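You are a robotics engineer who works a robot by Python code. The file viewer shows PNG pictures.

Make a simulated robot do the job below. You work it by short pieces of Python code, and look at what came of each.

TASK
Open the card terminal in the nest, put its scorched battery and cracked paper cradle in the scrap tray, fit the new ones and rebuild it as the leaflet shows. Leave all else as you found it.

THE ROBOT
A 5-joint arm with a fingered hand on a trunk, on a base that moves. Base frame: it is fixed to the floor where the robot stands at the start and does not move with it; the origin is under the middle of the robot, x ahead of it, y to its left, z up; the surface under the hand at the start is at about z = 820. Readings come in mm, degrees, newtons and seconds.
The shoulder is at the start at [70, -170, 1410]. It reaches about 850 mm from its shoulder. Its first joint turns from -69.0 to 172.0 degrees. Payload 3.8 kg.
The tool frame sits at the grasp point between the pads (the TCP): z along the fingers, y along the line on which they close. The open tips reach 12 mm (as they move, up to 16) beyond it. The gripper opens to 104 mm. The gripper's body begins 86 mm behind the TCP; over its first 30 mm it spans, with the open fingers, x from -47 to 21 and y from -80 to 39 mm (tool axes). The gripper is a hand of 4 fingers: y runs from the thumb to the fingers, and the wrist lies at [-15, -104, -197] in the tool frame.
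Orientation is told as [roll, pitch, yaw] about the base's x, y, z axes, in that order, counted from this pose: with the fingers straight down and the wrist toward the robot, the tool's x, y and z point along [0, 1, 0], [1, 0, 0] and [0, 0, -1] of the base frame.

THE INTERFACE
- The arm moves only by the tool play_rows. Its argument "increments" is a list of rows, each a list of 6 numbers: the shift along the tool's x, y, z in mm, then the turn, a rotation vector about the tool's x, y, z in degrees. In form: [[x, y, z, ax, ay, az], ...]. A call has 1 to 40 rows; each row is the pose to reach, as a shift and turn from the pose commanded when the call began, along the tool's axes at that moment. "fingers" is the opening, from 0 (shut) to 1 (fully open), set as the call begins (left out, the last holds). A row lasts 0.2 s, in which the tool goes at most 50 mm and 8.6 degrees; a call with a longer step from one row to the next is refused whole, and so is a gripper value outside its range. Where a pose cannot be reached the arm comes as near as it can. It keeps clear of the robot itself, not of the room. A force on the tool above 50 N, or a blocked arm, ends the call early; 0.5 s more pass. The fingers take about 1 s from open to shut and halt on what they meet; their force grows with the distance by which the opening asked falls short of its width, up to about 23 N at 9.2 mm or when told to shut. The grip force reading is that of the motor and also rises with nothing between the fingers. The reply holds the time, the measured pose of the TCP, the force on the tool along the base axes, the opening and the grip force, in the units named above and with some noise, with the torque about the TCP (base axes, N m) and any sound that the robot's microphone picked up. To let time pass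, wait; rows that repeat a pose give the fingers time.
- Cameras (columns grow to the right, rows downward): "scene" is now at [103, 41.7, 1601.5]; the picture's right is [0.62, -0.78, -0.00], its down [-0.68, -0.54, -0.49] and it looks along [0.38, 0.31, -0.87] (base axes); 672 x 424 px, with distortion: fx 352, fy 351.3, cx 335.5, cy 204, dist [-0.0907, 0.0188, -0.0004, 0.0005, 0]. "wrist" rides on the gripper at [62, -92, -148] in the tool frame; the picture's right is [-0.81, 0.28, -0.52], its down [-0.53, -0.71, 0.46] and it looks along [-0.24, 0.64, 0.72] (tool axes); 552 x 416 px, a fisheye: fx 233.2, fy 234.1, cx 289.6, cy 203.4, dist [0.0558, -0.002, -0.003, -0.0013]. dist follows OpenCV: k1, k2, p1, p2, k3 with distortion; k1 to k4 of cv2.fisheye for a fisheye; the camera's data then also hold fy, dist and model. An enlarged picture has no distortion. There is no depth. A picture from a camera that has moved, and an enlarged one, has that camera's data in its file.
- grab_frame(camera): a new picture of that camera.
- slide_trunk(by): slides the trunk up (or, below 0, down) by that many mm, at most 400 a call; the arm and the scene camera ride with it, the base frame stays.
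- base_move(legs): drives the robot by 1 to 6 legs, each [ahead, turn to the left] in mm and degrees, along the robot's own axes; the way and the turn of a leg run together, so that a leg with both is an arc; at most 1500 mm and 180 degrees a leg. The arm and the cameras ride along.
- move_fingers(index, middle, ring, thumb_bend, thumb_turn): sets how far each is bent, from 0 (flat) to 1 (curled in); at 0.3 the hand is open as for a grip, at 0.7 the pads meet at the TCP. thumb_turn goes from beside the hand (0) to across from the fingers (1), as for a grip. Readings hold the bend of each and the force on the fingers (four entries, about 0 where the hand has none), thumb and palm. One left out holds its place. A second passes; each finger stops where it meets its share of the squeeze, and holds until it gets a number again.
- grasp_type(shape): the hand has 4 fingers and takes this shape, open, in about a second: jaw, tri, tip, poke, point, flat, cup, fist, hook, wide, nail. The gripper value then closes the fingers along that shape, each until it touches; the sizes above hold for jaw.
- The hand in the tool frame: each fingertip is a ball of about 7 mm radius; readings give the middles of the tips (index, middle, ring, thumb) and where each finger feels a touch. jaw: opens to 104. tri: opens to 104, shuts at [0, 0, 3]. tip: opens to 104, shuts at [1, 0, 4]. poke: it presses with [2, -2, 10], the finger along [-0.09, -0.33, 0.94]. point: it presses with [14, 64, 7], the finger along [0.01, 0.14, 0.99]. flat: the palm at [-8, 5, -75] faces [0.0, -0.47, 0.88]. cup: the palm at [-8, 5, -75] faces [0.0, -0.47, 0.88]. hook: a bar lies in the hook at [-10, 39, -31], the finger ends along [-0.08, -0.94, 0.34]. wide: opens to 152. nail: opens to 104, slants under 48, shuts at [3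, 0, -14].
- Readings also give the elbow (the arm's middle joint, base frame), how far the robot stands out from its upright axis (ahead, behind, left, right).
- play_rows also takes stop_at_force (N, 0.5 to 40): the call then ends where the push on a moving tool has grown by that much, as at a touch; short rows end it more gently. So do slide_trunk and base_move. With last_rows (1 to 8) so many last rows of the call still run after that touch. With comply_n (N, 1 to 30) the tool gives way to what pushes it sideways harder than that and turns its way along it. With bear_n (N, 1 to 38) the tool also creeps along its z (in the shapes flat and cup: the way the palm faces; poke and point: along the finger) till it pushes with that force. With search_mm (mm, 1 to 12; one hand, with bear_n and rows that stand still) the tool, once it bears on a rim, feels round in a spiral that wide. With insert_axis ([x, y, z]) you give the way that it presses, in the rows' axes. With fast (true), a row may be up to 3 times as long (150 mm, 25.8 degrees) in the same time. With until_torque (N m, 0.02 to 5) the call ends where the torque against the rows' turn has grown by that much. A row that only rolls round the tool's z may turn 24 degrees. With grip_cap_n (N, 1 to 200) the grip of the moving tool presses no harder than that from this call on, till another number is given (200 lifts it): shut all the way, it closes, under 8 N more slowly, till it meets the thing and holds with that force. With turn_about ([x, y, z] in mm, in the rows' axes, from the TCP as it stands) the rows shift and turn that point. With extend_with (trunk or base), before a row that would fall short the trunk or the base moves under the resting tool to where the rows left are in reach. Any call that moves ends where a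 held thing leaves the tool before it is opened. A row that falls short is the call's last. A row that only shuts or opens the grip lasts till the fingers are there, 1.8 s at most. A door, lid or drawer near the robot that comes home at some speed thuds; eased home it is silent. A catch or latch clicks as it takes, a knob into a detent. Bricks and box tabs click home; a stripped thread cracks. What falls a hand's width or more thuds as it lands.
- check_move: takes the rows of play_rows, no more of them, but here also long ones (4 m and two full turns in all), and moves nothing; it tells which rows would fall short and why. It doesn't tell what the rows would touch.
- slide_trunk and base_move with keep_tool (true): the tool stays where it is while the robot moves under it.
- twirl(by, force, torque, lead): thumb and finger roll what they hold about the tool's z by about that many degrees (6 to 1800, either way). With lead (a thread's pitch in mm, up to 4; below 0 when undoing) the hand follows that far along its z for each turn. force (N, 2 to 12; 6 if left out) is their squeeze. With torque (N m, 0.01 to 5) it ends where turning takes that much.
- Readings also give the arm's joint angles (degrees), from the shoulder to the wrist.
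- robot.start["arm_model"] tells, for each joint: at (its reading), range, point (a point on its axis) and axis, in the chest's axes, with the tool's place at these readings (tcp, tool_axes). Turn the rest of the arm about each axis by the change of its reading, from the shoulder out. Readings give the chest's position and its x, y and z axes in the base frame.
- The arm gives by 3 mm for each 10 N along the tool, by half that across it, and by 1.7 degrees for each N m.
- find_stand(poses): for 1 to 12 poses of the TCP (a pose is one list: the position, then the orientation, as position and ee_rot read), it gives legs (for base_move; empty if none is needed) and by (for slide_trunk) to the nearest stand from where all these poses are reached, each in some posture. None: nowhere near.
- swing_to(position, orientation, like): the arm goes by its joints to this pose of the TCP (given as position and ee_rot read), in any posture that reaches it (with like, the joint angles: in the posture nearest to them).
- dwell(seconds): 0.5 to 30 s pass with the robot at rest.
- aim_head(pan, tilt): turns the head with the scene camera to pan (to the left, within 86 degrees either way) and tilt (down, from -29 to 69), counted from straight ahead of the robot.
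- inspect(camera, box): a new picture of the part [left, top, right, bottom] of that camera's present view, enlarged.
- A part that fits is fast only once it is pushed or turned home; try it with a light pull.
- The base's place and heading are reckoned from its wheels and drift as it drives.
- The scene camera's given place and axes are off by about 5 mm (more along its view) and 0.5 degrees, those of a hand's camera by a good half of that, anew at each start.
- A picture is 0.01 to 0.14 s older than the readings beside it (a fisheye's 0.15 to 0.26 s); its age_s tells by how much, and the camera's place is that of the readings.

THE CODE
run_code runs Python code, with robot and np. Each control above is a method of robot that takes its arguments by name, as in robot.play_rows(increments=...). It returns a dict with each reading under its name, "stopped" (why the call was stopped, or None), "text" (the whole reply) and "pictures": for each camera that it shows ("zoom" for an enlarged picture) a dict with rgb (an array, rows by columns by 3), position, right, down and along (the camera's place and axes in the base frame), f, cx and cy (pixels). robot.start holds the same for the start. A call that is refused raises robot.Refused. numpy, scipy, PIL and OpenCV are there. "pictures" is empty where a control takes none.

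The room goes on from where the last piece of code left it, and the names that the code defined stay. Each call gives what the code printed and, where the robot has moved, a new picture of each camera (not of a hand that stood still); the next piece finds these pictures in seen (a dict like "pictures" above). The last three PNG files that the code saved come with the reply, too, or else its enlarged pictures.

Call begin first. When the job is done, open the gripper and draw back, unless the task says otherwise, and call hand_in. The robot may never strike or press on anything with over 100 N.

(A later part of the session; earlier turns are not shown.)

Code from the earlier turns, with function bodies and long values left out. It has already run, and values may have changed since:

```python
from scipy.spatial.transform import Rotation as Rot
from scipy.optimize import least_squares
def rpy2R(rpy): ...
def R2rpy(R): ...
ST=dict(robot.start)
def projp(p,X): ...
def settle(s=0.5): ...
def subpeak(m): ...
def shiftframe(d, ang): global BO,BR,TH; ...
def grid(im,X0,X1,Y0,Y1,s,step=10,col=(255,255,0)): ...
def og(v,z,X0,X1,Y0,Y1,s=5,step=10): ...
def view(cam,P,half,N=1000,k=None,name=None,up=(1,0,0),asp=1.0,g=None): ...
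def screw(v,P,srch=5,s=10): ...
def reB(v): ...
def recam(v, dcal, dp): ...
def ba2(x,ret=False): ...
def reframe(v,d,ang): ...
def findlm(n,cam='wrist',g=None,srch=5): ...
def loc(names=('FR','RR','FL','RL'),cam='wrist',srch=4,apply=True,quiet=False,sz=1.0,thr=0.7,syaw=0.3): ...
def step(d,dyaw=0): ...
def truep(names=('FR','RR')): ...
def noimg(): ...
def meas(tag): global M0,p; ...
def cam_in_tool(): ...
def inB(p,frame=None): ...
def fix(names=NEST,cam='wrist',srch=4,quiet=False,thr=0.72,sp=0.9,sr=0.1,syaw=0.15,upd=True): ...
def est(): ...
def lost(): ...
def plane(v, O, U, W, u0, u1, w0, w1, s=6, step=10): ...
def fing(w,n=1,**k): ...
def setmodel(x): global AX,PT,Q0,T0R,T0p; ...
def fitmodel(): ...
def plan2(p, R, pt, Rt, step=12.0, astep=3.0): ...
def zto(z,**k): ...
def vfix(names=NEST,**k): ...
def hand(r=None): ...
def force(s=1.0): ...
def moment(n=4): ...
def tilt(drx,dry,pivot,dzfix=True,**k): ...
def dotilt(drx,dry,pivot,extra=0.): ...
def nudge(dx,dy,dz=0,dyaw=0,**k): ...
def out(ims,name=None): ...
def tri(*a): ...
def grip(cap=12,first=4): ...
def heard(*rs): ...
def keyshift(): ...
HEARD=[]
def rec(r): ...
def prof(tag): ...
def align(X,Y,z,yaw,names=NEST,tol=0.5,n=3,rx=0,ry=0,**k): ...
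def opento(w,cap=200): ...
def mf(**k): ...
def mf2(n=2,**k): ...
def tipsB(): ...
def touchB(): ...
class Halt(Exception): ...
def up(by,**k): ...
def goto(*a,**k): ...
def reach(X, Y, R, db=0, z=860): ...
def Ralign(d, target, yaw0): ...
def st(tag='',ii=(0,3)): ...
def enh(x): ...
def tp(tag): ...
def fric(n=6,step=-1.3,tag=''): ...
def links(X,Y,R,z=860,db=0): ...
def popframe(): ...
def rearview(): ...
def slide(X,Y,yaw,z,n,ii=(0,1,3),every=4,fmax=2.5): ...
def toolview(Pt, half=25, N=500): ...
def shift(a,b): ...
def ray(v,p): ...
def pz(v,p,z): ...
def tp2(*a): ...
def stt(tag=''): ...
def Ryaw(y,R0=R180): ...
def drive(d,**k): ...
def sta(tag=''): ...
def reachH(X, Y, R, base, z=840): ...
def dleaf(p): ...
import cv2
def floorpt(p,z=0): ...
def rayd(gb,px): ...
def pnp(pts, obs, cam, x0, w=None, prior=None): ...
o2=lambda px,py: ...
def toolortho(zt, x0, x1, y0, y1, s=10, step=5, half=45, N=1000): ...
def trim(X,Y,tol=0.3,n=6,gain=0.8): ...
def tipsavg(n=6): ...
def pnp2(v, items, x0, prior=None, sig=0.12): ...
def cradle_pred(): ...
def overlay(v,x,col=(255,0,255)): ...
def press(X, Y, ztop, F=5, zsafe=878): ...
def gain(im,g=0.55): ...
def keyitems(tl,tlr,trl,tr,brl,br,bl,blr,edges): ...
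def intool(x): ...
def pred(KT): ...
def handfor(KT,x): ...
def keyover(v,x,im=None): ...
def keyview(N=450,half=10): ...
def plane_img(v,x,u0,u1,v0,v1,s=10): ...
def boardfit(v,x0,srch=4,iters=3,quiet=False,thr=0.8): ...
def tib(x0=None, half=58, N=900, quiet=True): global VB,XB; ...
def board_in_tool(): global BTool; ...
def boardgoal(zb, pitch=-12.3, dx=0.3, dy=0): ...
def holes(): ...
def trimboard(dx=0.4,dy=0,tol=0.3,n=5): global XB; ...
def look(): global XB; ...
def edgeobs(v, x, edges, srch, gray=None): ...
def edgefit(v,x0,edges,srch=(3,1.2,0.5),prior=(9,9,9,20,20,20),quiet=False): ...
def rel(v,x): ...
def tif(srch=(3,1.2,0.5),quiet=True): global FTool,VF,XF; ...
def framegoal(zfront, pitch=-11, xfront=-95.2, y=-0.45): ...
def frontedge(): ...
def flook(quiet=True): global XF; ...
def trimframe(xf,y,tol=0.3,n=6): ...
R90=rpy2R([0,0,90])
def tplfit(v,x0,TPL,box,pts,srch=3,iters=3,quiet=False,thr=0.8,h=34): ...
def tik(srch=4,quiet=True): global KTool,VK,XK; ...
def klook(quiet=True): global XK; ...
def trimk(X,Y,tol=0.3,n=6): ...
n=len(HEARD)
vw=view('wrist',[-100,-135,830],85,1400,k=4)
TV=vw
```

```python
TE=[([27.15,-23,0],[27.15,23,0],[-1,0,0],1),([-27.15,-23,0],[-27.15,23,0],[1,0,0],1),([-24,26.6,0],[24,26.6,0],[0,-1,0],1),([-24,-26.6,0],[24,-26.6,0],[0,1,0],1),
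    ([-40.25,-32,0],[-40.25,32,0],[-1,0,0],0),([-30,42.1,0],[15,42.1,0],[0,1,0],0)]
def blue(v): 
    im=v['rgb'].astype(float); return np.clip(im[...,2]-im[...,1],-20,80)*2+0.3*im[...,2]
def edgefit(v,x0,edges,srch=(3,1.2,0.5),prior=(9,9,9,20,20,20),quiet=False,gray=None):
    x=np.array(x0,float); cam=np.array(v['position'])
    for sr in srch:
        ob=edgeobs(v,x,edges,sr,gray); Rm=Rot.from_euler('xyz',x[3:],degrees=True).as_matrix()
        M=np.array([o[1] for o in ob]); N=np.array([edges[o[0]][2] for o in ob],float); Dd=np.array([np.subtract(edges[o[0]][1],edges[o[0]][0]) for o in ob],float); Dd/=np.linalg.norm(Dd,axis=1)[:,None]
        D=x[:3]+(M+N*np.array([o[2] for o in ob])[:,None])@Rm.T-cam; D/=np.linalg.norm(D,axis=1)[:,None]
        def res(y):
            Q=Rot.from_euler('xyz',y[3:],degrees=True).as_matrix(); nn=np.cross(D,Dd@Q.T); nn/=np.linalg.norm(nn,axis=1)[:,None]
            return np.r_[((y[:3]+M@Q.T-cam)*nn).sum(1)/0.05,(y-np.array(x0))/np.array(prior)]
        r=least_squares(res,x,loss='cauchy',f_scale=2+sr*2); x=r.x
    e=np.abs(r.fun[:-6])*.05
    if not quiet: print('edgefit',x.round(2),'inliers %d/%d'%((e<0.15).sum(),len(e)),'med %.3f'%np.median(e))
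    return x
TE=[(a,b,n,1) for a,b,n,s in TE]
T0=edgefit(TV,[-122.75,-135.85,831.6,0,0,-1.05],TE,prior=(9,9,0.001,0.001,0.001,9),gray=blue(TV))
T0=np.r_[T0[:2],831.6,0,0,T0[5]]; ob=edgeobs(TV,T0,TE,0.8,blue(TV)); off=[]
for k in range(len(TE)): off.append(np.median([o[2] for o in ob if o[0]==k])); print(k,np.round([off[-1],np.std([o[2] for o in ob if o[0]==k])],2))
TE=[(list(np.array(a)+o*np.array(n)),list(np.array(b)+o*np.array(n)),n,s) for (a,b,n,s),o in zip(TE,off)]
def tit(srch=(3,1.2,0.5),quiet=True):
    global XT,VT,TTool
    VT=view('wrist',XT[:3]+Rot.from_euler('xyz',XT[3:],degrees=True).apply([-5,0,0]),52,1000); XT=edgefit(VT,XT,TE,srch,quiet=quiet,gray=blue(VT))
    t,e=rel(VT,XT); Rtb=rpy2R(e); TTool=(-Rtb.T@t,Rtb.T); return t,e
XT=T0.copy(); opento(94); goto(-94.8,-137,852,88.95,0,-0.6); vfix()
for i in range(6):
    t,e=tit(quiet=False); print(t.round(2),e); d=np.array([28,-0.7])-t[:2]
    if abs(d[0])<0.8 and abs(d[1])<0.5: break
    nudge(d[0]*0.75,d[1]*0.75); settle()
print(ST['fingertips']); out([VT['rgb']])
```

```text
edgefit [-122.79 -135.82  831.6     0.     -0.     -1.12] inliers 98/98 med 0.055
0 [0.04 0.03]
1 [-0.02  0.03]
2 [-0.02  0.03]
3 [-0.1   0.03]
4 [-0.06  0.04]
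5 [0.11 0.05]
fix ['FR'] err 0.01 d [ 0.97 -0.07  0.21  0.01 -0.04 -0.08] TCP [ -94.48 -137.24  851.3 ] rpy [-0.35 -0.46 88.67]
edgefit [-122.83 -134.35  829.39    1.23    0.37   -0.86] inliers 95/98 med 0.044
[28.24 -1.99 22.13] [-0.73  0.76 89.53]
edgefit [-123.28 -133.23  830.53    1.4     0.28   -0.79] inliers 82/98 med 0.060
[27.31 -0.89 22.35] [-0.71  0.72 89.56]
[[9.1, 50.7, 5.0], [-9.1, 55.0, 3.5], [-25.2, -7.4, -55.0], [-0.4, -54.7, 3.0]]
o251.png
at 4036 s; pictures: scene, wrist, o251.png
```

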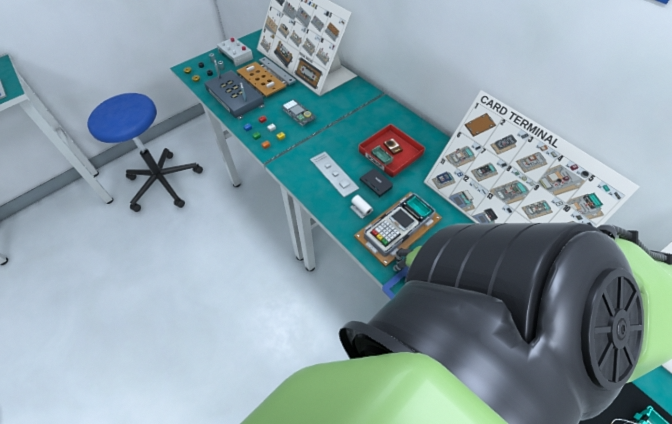

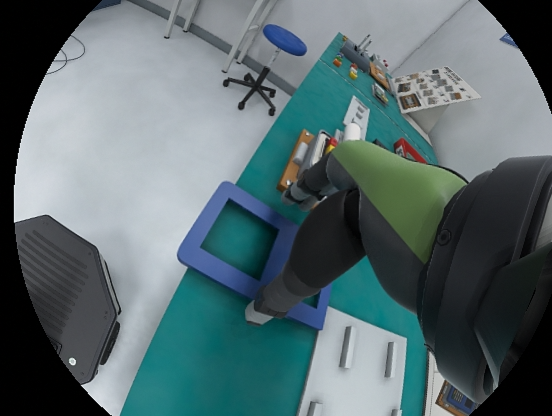

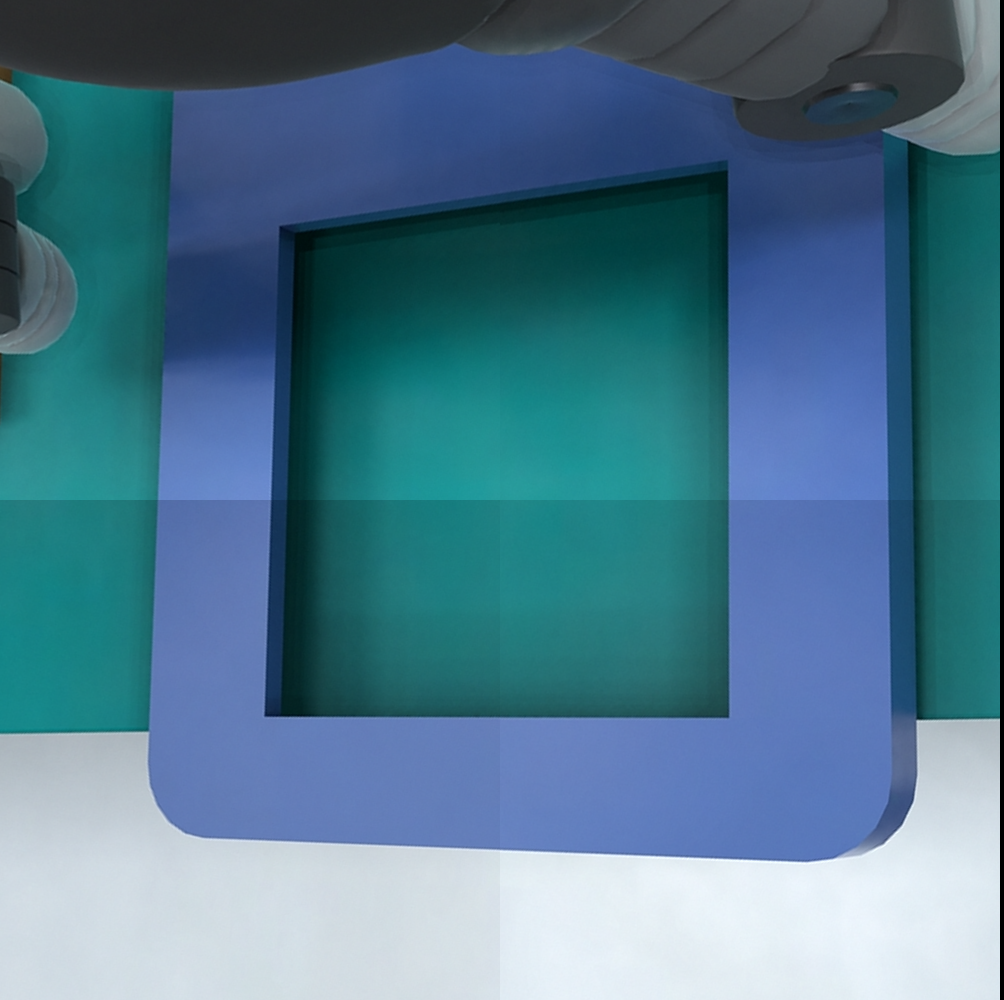

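```python
_edgeobs=edgeobs
def edgeobs(v,x,edges,srch,gray=None):
    if not isinstance(gray,list): return _edgeobs(v,x,edges,srch,gray)
    ob=[]
    for k,(e_,g_) in enumerate(zip(edges,gray)): ob+=[(k,)+o[1:] for o in _edgeobs(v,x,[e_],srch,g_)]
    return ob
def tch(v):
    b=blue(v); r=v['rgb'][...,0].astype(float)*1.5; return [r,b,r,b,b,b,r]
TE=[([27.15,-23,0],[27.15,23,0],[-1,0,0],1),([-27.15,-23,0],[-27.15,23,0],[1,0,0],1),([-24,26.6,0],[24,26.6,0],[0,-1,0],1),([-24,-26.6,0],[24,-26.6,0],[0,1,0],1),
    ([-40.25,-32,0],[-40.25,32,0],[-1,0,0],1),([-30,42.1,0],[15,42.1,0],[0,1,0],1),([-30,-42.1,0],[15,-42.1,0],[0,-1,0],1)]
ob=edgeobs(TV,T0,TE,0.8,tch(TV)); off=[]
for k in range(len(TE)): off.append(np.median([o[2] for o in ob if o[0]==k])); print(k,np.round([off[-1],np.std([o[2] for o in ob if o[0]==k])],2))
def tit(srch=(3,1.2,0.5),quiet=True):
    global XT,VT,TTool
    VT=view('wrist',XT[:3]+Rot.from_euler('xyz',XT[3:],degrees=True).apply([-5,0,0]),52,1000); XT=edgefit(VT,XT,TE,srch,quiet=quiet,gray=tch(VT))
    t,e=rel(VT,XT); Rtb=rpy2R(e); TTool=(-Rtb.T@t,Rtb.T); return t,e
t,e=tit(quiet=False); print(t.round(2),e); ob=edgeobs(VT,XT,TE,0.8,tch(VT))
for k in range(len(TE)): print(k,np.round([np.median([o[2] for o in ob if o[0]==k]),np.std([o[2] for o in ob if o[0]==k])],2))
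noimg()
```

```text
0 [0.01 0.03]
1 [-0.02  0.03]
2 [-0.02  0.03]
3 [-0.1   0.03]
4 [-0.06  0.04]
5 [0.11 0.05]
6 [0.21 0.03]
edgefit [-123.13 -134.52  832.86    0.48    0.01   -0.84] inliers 113/113 med 0.031
[27.25  0.04 19.85] [-0.42 -0.19 89.61]
0 [-0.02  0.04]
1 [-0.04  0.02]
2 [0.02 0.01]
3 [0.05 0.02]
4 [-0.04  0.03]
5 [0.01 0.01]
6 [0.05 0.02]
at 4036 s; pictures: a.png
```

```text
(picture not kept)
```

```python
nudge(0.6,-0.6,0,0.35); t,e=tit(); up(6-t[2],stop_at_force=2); t,e=tit(); print(t.round(2),e); r=up(1.2-t[2],stop_at_force=1.5); stt('down'); t,e=tit(); print(t.round(2),e)
if r['stopped']: up(0.8)
grip(5,2.5); t,e=tit(); print(t.round(2),e)
for i in range(2):
    up(3,stop_at_force=3); f=force(0.6); XT[2]+=3; t,e=tit(quiet=False); print(t.round(2),e,'F',f,ST['finger forces'],ST['width'])
print(ST['fingertips'],ST.get('touch')); out([VT['rgb']])
```

```text
[28.88 -0.59  7.16] [-0.46 -0.22 90.09]
t 4039.6 pos [460.1, 35.2, 831.2] rot [-0.3, -0.8, 96.4] F [0.5, -0.4, 4.7] w 94.3 h 1422.3 q [-49.4, 46.3, 94.2, -8.6, 49.8] stop the force on the tool changed by as much as was asked; the commanded pose is now the measured one
down w 94.3 tcp [ -94.1 -136.9  831.5] F [-0.15 -0.35  4.01] ff [0.0, 1.2] tips [[-101.4, -84.3, 827.0], [-94.6, -188.2, 827.1]] touch [None, [-83.4, -83.0, 820.6], None, [-95.0, -186.6, 820.0]]
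[28.37  1.56  0.2 ] [-0.34  0.19 90.27]
w 81.1 ff 5.0 [2.0, 3.9, 0.1, 0.1, 6.0, 0.1] tips [[8.0, 48.6, 3.3], [-8.5, 46.5, 4.3], [-25.7, -5.3, -62.9], [0.3, -47.0, 2.8]] F [-0.7, 0.4, 1.3] M [-0.01, -0.02, -0.02]
touch [[9.1, 41.8, 2.9], [-8.6, 43.2, 5.1], None, [0.6, -43.4, 4.2]] F [-0.06  0.39  1.08]
[28.83 -0.94 -0.04] [ 0.21 -0.09 90.75]
edgefit [-122.4  -136.62  835.34    0.3    -0.53   -1.53] inliers 112/113 med 0.039
[28.87 -0.87 -0.12] [ 0.29 -0.18 90.72] F [-0.02  0.46 -0.25] [1.8, 3.5, 0.0, 0.1, 5.3, 0.0] 81.1
edgefit [-124.07 -136.3   839.      0.34   -0.61   -1.57] inliers 112/113 med 0.040
[28.86 -0.85 -0.12] [ 0.33 -0.17 90.76] F [ 0.18  0.42 -0.23] [1.9, 3.4, 0.0, 0.0, 5.4, 0.0] 81.1
[[8.0, 48.6, 3.3], [-8.5, 46.5, 4.3], [-25.7, -5.3, -62.9], [0.3, -47.0, 2.8]] [[8.7, 42.1, 3.3], [-9.1, 42.0, 4.4], None, [-0.3, -41.8, 2.7]]
o252.png
at 4047 s; pictures: scene, wrist, o252.png
```

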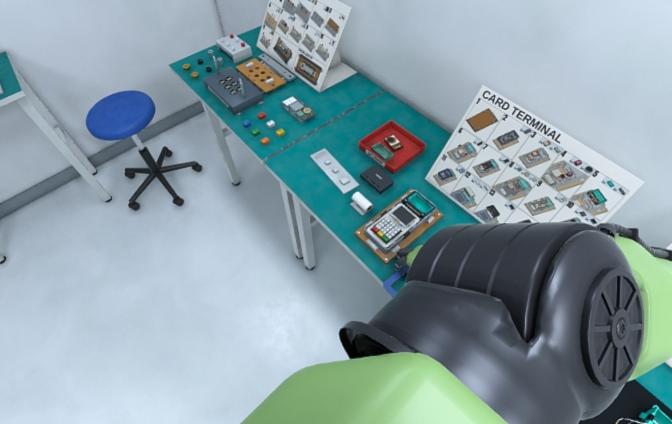

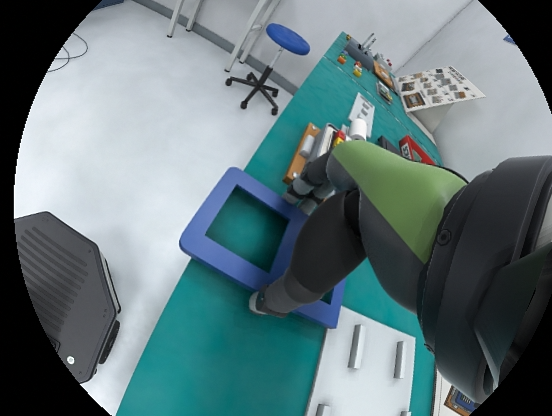

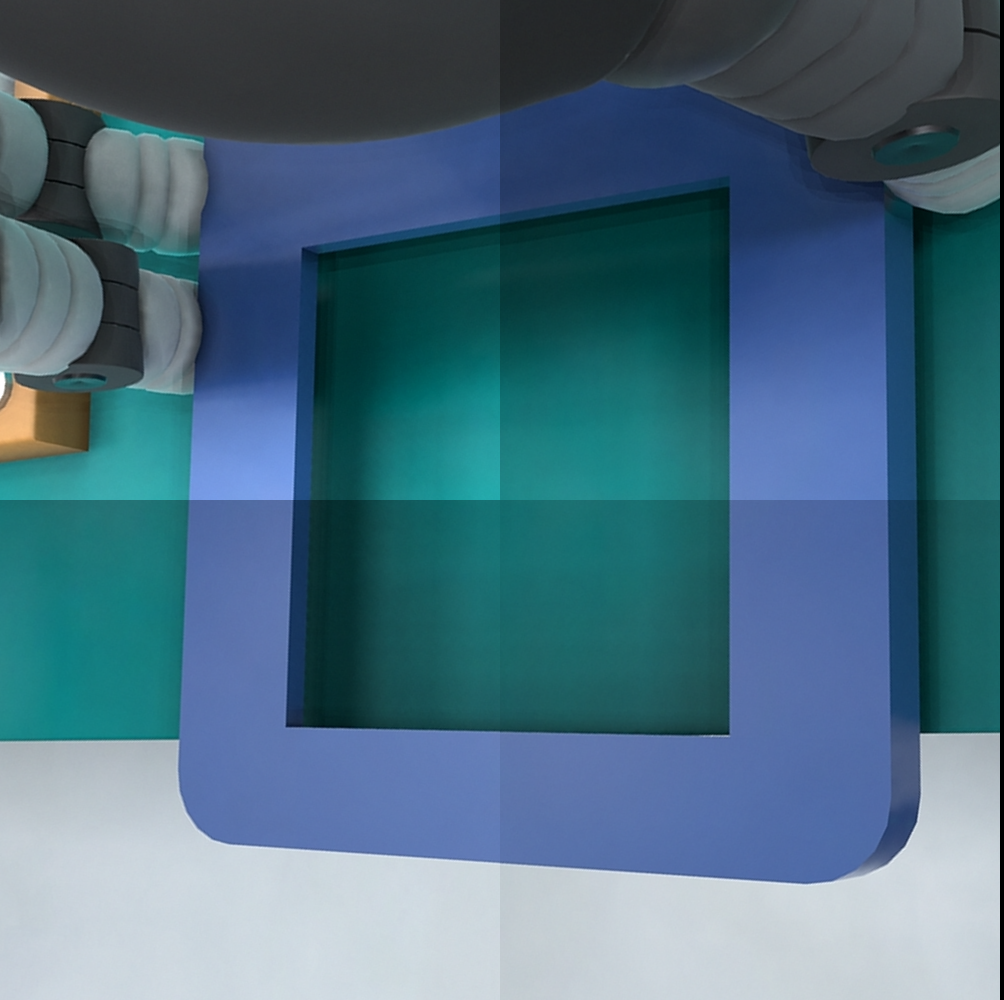

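```python
import inspect as _i
print(est()[0].round(2),R2rpy(est()[1]))
up(6); zto(887); settle(); sta('lifted')
vfix(); XT=pred(TTool); print(XT.round(2)); t,e=tit(quiet=False); print(XT.round(2),t,e)
out([VT['rgb']])
```

```text
[ -94.07 -136.87  838.27] [-0.35 -0.46 89.02]
lifted tcp [ -94.1 -136.9  887. ] F [ 0.27  0.23 -0.53] ff [1.9, 3.4, 0.1, 0.0, 5.3, 0.1] tips [[-101.2, -88.1, 884.0], [-84.7, -90.5, 883.1]] touch [[-102.4, -94.1, 884.4], [-84.1, -95.1, 883.3], None, [-94.6, -178.8, 883.7]]
fix ['FL'] err 0.01 d [ 0.64  0.32  0.62  0.05 -0.03 -0.08] TCP [ -94.61 -136.56  886.53] rpy [-0.31 -0.69 89.16]
[-123.44 -134.89  886.34    0.52   -0.63   -1.61]
edgefit [-123.47 -134.91  886.35    0.53   -0.48   -1.5 ] inliers 108/108 med 0.034
[-123.47 -134.91  886.35    0.53   -0.48   -1.5 ] [28.89 -0.89 -0.06] [ 0.18 -0.16 90.66]
o253.png
at 4050 s; pictures: scene, wrist, o253.png
```

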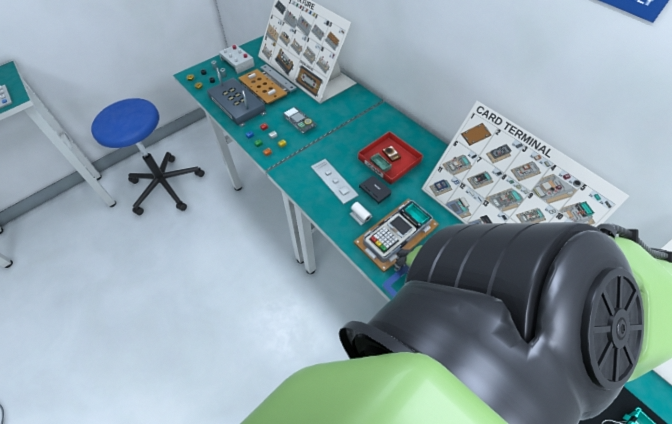

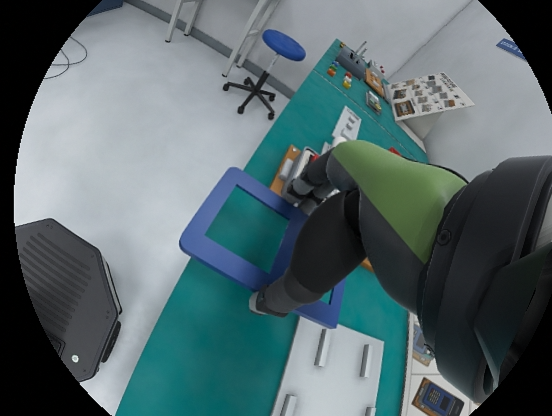

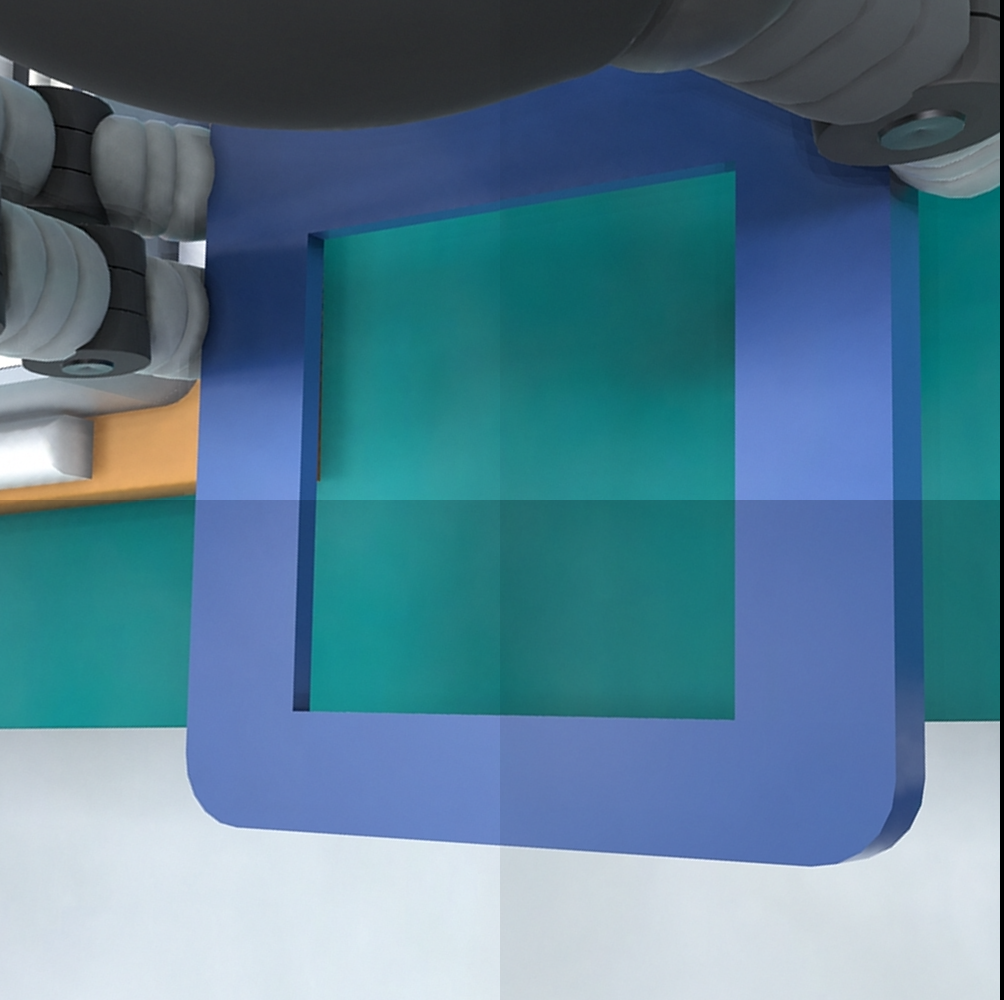

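```python
T,e=handfor(TTool,[-58.1,-0.4,865.6,0,0,0]); print(T,e)
goto(T[0],T[1],887,e[2],e[0],e[1],step=8,astep=2); sta('over')
vfix(); XT=pred(TTool); print(XT.round(2)); t,e=tit(quiet=False); print(XT.round(2),t,e)
out([VT['rgb']])
```

```text
[-29.21  -1.29 865.54] [ 0.18 -0.16 90.66]
over tcp [-29.2  -1.3 887. ] F [-0.13 -0.07 -0.25] ff [2.0, 3.3, 0.0, 0.0, 5.4, 0.0] tips [[-38.7, 46.9, 883.8], [-20.5, 46.8, 883.7]] touch [[-39.5, 41.9, 883.2], [-21.2, 40.8, 883.4], None, [-29.1, -42.2, 883.6]]
fix ['FR', 'RR'] err 0.01 d [-0.2   1.16 -0.7   0.04  0.04  0.03] TCP [-28.8   -2.5  886.22] rpy [ 0.16 -0.15 90.69]
[-57.68  -1.62 886.26  -0.02  -0.03   0.03]
edgefit [-57.68  -0.17 884.95   1.27   1.74   0.16] inliers 85/106 med 0.073
[-57.68  -0.17 884.95   1.27   1.74   0.16] [28.82 -2.36  2.2 ] [-1.57  1.14 90.53]
o254.png
at 4058 s; pictures: scene, wrist, o254.png
```

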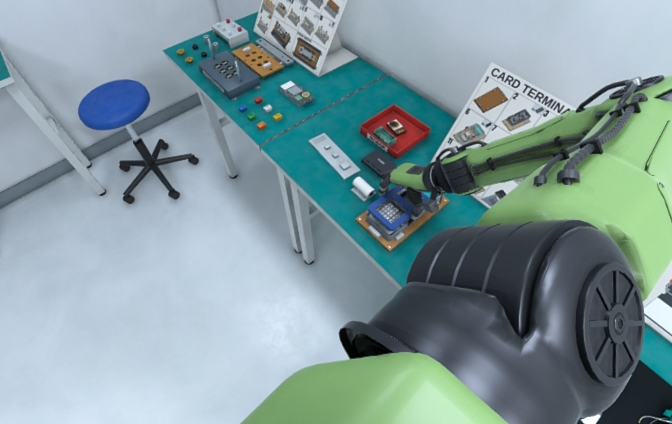

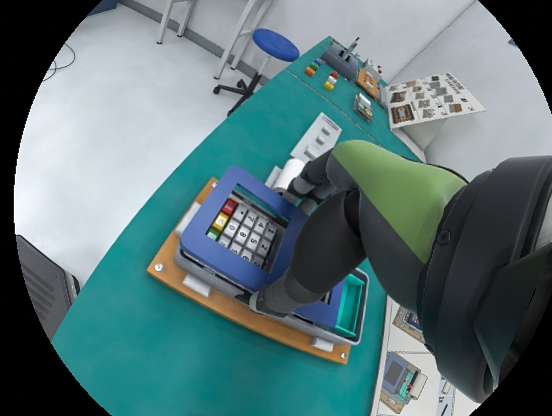

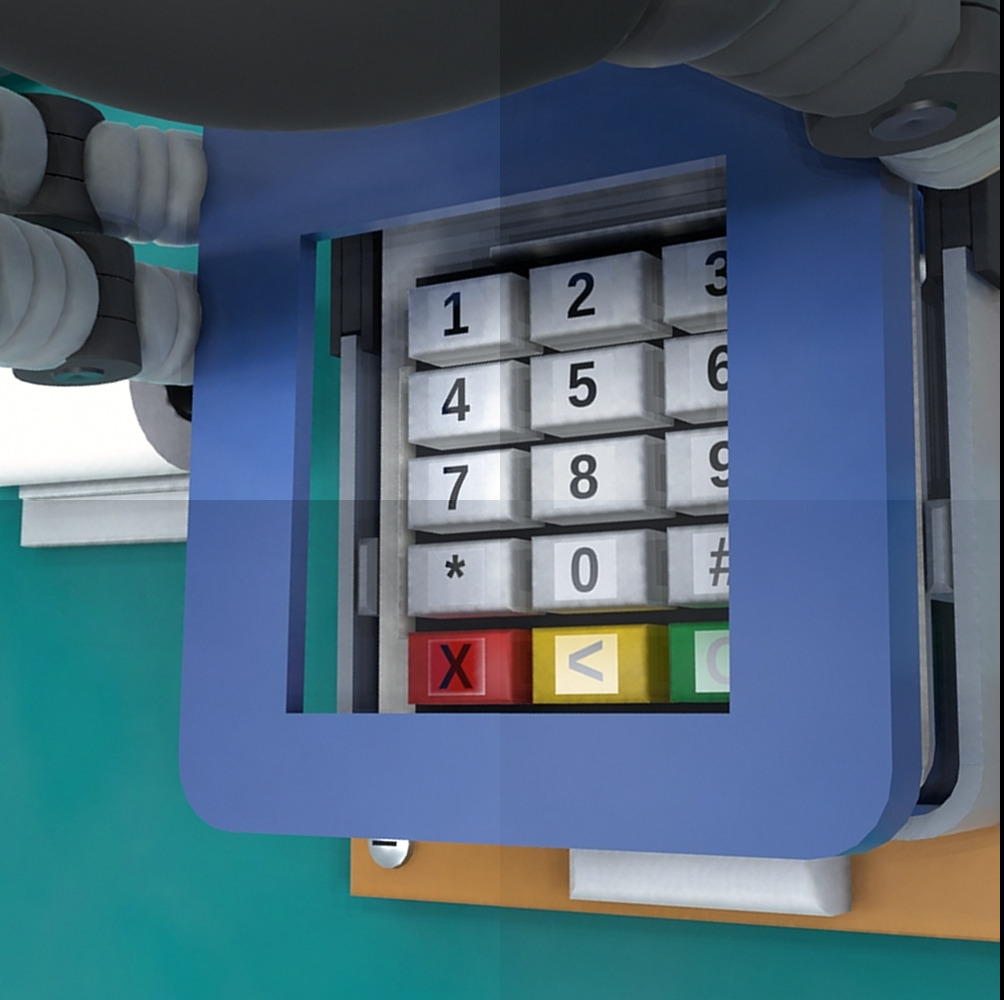

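```python
print(TE)
def setT(t,e):
    Rtb=rpy2R(np.array(e)); return (-Rtb.T@np.array(t),Rtb.T)
TT0=setT([28.89,-0.89,-0.06],[0.18,-0.16,90.66]); TTool=TT0; XT=pred(TTool); print(XT)
```

```text
[([27.15, -23, 0], [27.15, 23, 0], [-1, 0, 0], 1), ([-27.15, -23, 0], [-27.15, 23, 0], [1, 0, 0], 1), ([-24, 26.6, 0], [24, 26.6, 0], [0, -1, 0], 1), ([-24, -26.6, 0], [24, -26.6, 0], [0, 1, 0], 1), ([-40.25, -32, 0], [-40.25, 32, 0], [-1, 0, 0], 1), ([-30, 42.1, 0], [15, 42.1, 0], [0, 1, 0], 1), ([-30, -42.1, 0], [15, -42.1, 0], [0, -1, 0], 1)]
[-57.69  -1.62 886.26  -0.01  -0.02   0.03]
at 4058 s; pictures: none, as the robot has not moved
```

```python
def tch(v):
    im=v['rgb'].astype(float); bl=(im[...,2]-im[...,0])/(im.sum(2)+30)*400
    b=blue(v); return [b,bl,b,bl,bl,bl,b]
def drawE(v,x,edges,col=(255,0,0)):
    im=v['rgb'].copy(); Rm=Rot.from_euler('xyz',x[3:],degrees=True).as_matrix()
    for e in edges:
        P=np.array([x[:3]+Rm@np.array(e[0]),x[:3]+Rm@np.array(e[1])]); uv=projp(v,P)
        for s in np.linspace(0,1,12): cv2.circle(im,tuple(int(round(a*16)) for a in uv[0]*(1-s)+uv[1]*s),20,col,-1,cv2.LINE_AA,4)
    return im
x1=edgefit(VT,XT,TE,(1.0,0.5),gray=tch(VT)); print(rel(VT,x1))
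out([drawE(VT,XT,TE)])
```

```text
edgefit [-57.65  -0.25 885.07   1.37   2.55   0.61] inliers 63/96 med 0.092
(array([28.74, -2.49,  2.49]), array([-2.39,  1.23, 90.08]))
o255.png
at 4058 s; pictures: o255.png
```

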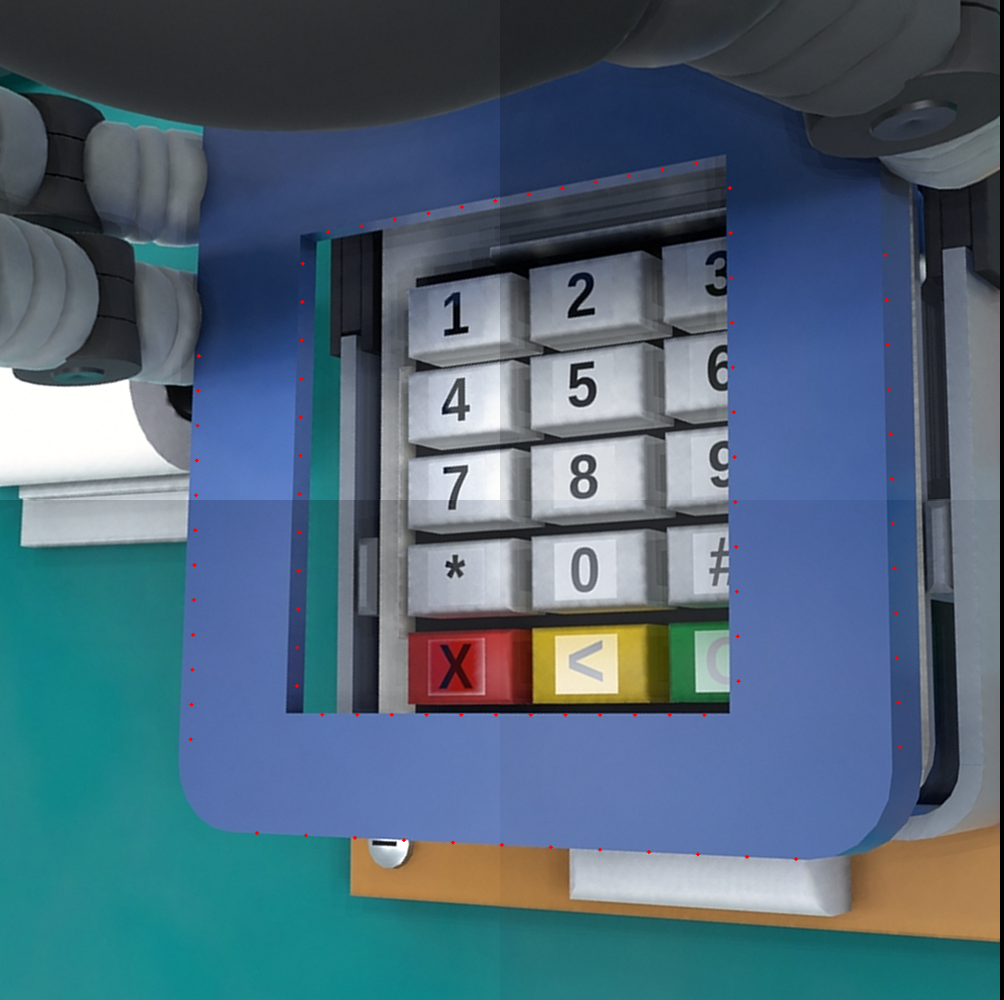

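```python
from scipy.optimize import least_squares
def pnp4(v,M,uv,x0):
    M=np.array(M,float); uv=np.array(uv,float)
    f=lambda y:(projp(v,y[:3]+M@Rot.from_euler('xyz',y[3:],degrees=True).as_matrix().T)-uv).ravel()
    r=least_squares(f,x0); print('pnp',r.x.round(2),'res',np.abs(r.fun).max().round(2)); return r.x
x2=pnp4(VT,[[27.15,26.6,0],[27.15,-26.6,0],[-27.15,-26.6,0],[-27.15,26.6,0]],[(301,234),(726,154),(730,713),(286,713)],XT)
def tch(v):
    b=blue(v); r=v['rgb'][...,0].astype(float)*1.5; return [r,b,r,b,b,b,r]
x3=edgefit(VT,x2,TE,(0.6,0.4),gray=tch(VT)); print(rel(VT,x3))
out([drawE(VT,x3,TE)])
```

```text
pnp [-57.56  -1.59 887.38  -0.24   1.37  -0.01] res 0.39
edgefit [-57.54  -1.51 887.34  -0.06   1.39   0.04] inliers 92/92 med 0.022
(array([28.76, -1.01, -0.43]), array([-1.23, -0.19, 90.66]))
o256.png
at 4058 s; pictures: o256.png
```

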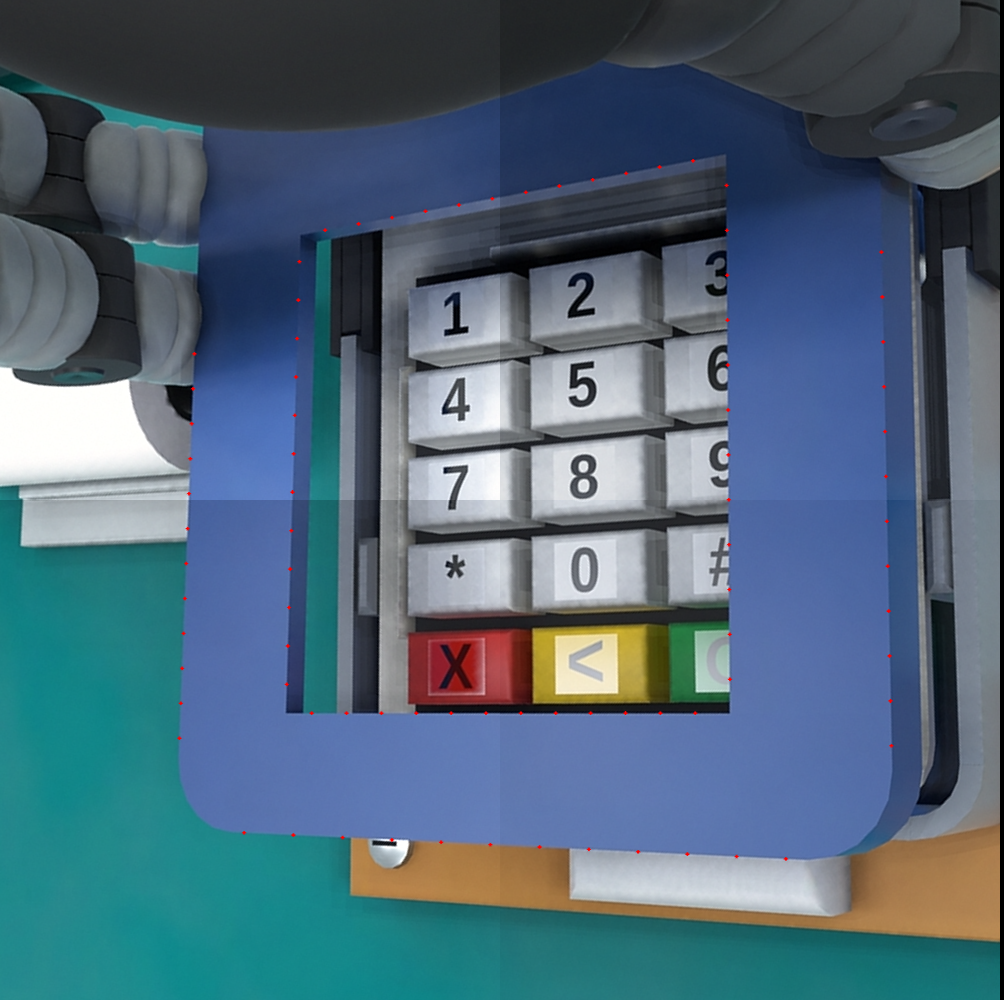

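```python
XT=x3; TTool=setT(*rel(VT,x3))
T,e=handfor(TTool,[-58.1,-0.4,865.6,0,0,0]); print(T,e)
goto(T[0],T[1],886.3,e[2],e[0],e[1],step=4,astep=1)
vfix(); XT=pred(TTool); print(XT.round(2)); t,e=tit(srch=(1,0.5),quiet=False); print(XT.round(2),t,e)
v=view('wrist',(-30,-30,857.6),85,1400)
a=og(v,857.6,-110,-30,-55,-25,s=12,step=5); b=og(v,857.6,30,110,-55,45,s=8,step=10)
out([a,b])
```

```text
[-29.34  -1.41 865.17] [-1.23 -0.19 90.66]
fix ['FR', 'RR', 'FL'] err 0.02 d [ 0.19  1.51 -0.67  0.07  0.05 -0.07] TCP [-29.12  -0.76 885.91] rpy [-1.3  -0.48 90.63]
[-57.88   0.26 886.31   0.3   -0.07  -0.03]
edgefit [-57.91   0.29 886.26   0.33  -0.09  -0.05] inliers 95/96 med 0.019
[-57.91   0.29 886.26   0.33  -0.09  -0.05] [28.79 -1.03 -0.39] [-1.21 -0.15 90.68]
o257.png
at 4060 s; pictures: scene, wrist, o257.png
```

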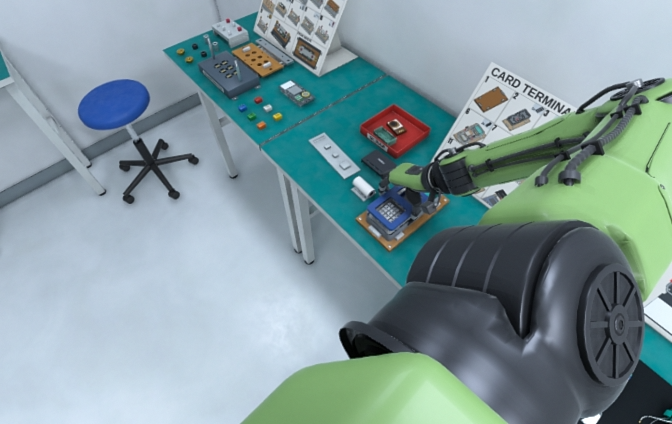

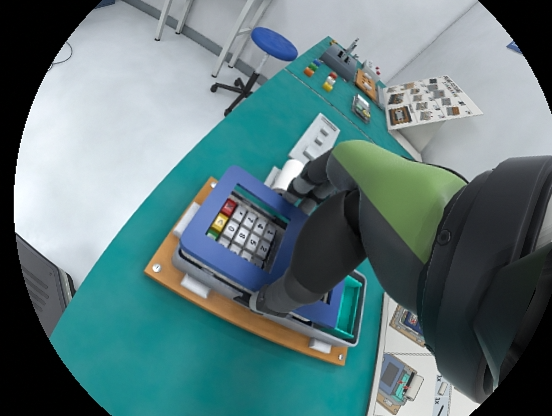

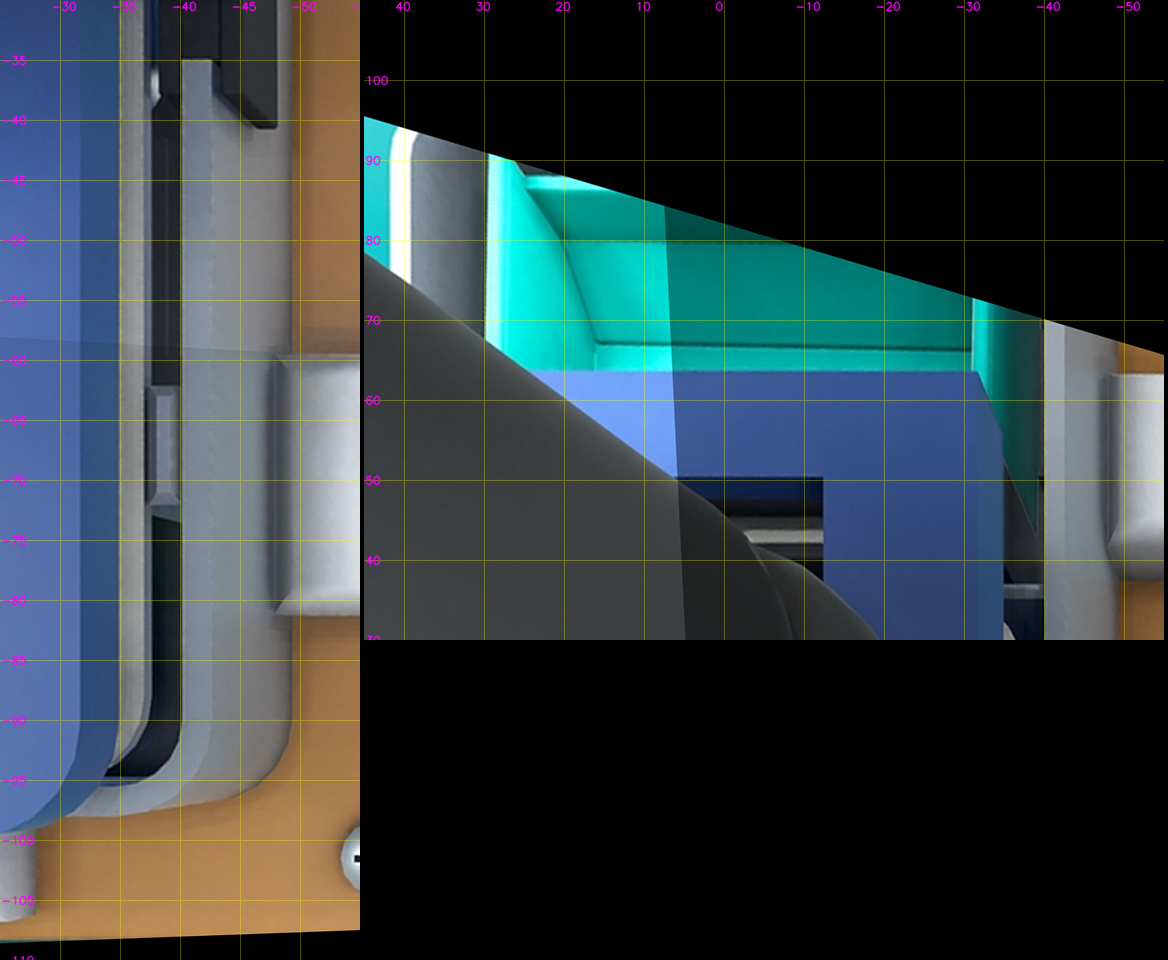

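```python
TGT=np.array([-57.8,-0.45])
def trimT(n=5,tol=0.25):
    global XT
    for i in range(n):
        vfix(quiet=True); XT=pred(TTool); tit(srch=(1,0.5),quiet=False); d=TGT-XT[:2]
        if np.abs(d).max()<tol and abs(XT[5])<0.2: break
        # shift and turn about the TCP
        dy=-XT[5]; nudge(d[0]*0.8,(d[1]+np.radians(dy)*28.8)*0.8,0,dy*0.8)
zto(876,stop_at_force=1.5); trimT(); print(force(0.6))
out([VT['rgb']])
```

```text
edgefit [-57.82  -0.31 876.49   0.48  -0.37  -0.33] inliers 96/96 med 0.021
edgefit [-58.12  -0.38 876.07   0.    -1.38  -0.38] inliers 95/95 med 0.019
edgefit [-57.52   0.4  873.99   1.81   0.07   0.79] inliers 84/109 med 0.078
edgefit [-58.09  -0.16 873.42   1.77   0.04   0.27] inliers 80/108 med 0.079
edgefit [-58.44   0.04 872.48   1.64  -1.8   -0.36] inliers 84/108 med 0.091
[-0.11 -0.28 -0.09]
o258.png
at 4068 s; pictures: scene, wrist, o258.png
```

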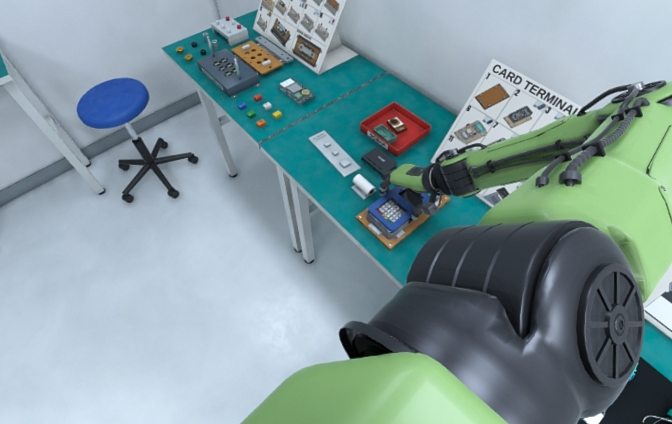

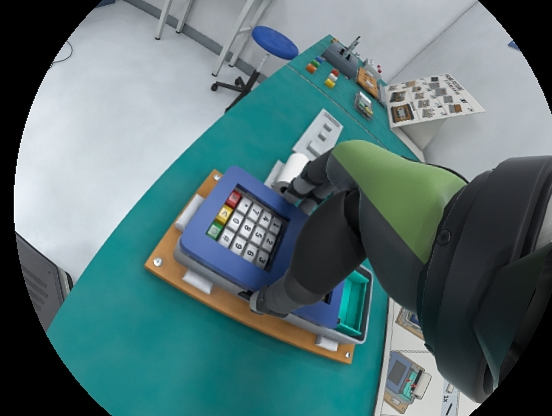

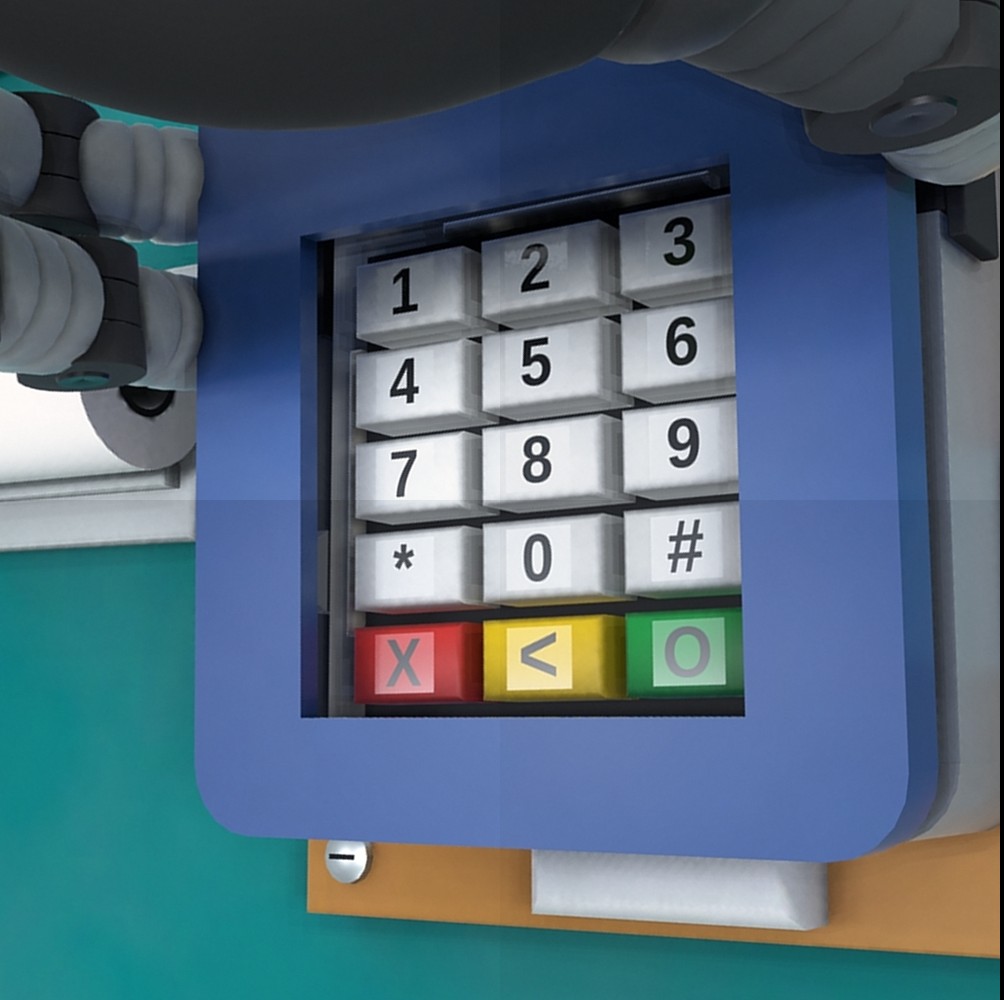

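```python
def efq(v,x0,edges,srch,gray):
    x=edgefit(v,x0,edges,srch,quiet=True,gray=gray)
    ob=edgeobs(v,x,edges,0.5,gray); d=np.abs([o[2] for o in ob]); return x,(d<0.15).sum()-(d>=0.15).sum()
def tit(srch=(1,0.5),quiet=True,base=None):
    global XT,VT,TTool
    VT=view('wrist',XT[:3]+Rot.from_euler('xyz',XT[3:],degrees=True).apply([-5,0,0]),52,1000); G=tch(VT); best=None
    for dp in (0,-1,1,-2,2,-3,3):
        Q=Rot.from_euler('xyz',XT[3:],degrees=True); c=XT[:3]+Q.apply([28.8,0,-2]); Q2=Q*Rot.from_euler('y',dp,degrees=True)
        x,s=efq(VT,np.r_[c-Q2.apply([28.8,0,-2]),Q2.as_euler('xyz',degrees=True)],TE,srch,G)
        if best is None or s>best[1]: best=(x,s)
        if s>88: break
    XT=best[0]; t,e=rel(VT,XT); TTool=setT(t,e)
    if not quiet: print('shell',XT.round(2),'score',best[1],t,e)
    return t,e
TTool=TT0; vfix(); XT=pred(TTool); tit(quiet=False); print(force(0.6))
out([drawE(VT,XT,TE)])
```

```text
fix ['FR', 'RR', 'FL'] err 0.04 d [-0.07  0.67 -0.98 -0.03 -0.02  0.09] TCP [-27.95  -3.03 875.21] rpy [-1.22 -0.54 90.64]
shell [-56.65  -1.98 875.6    0.17  -0.29  -0.1 ] score 98 [28.7  -1.   -0.52] [-0.93 -0.37 90.74]
[-0.12 -0.1   0.26]
o259.png
at 4069 s; pictures: scene, wrist, o259.png
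```

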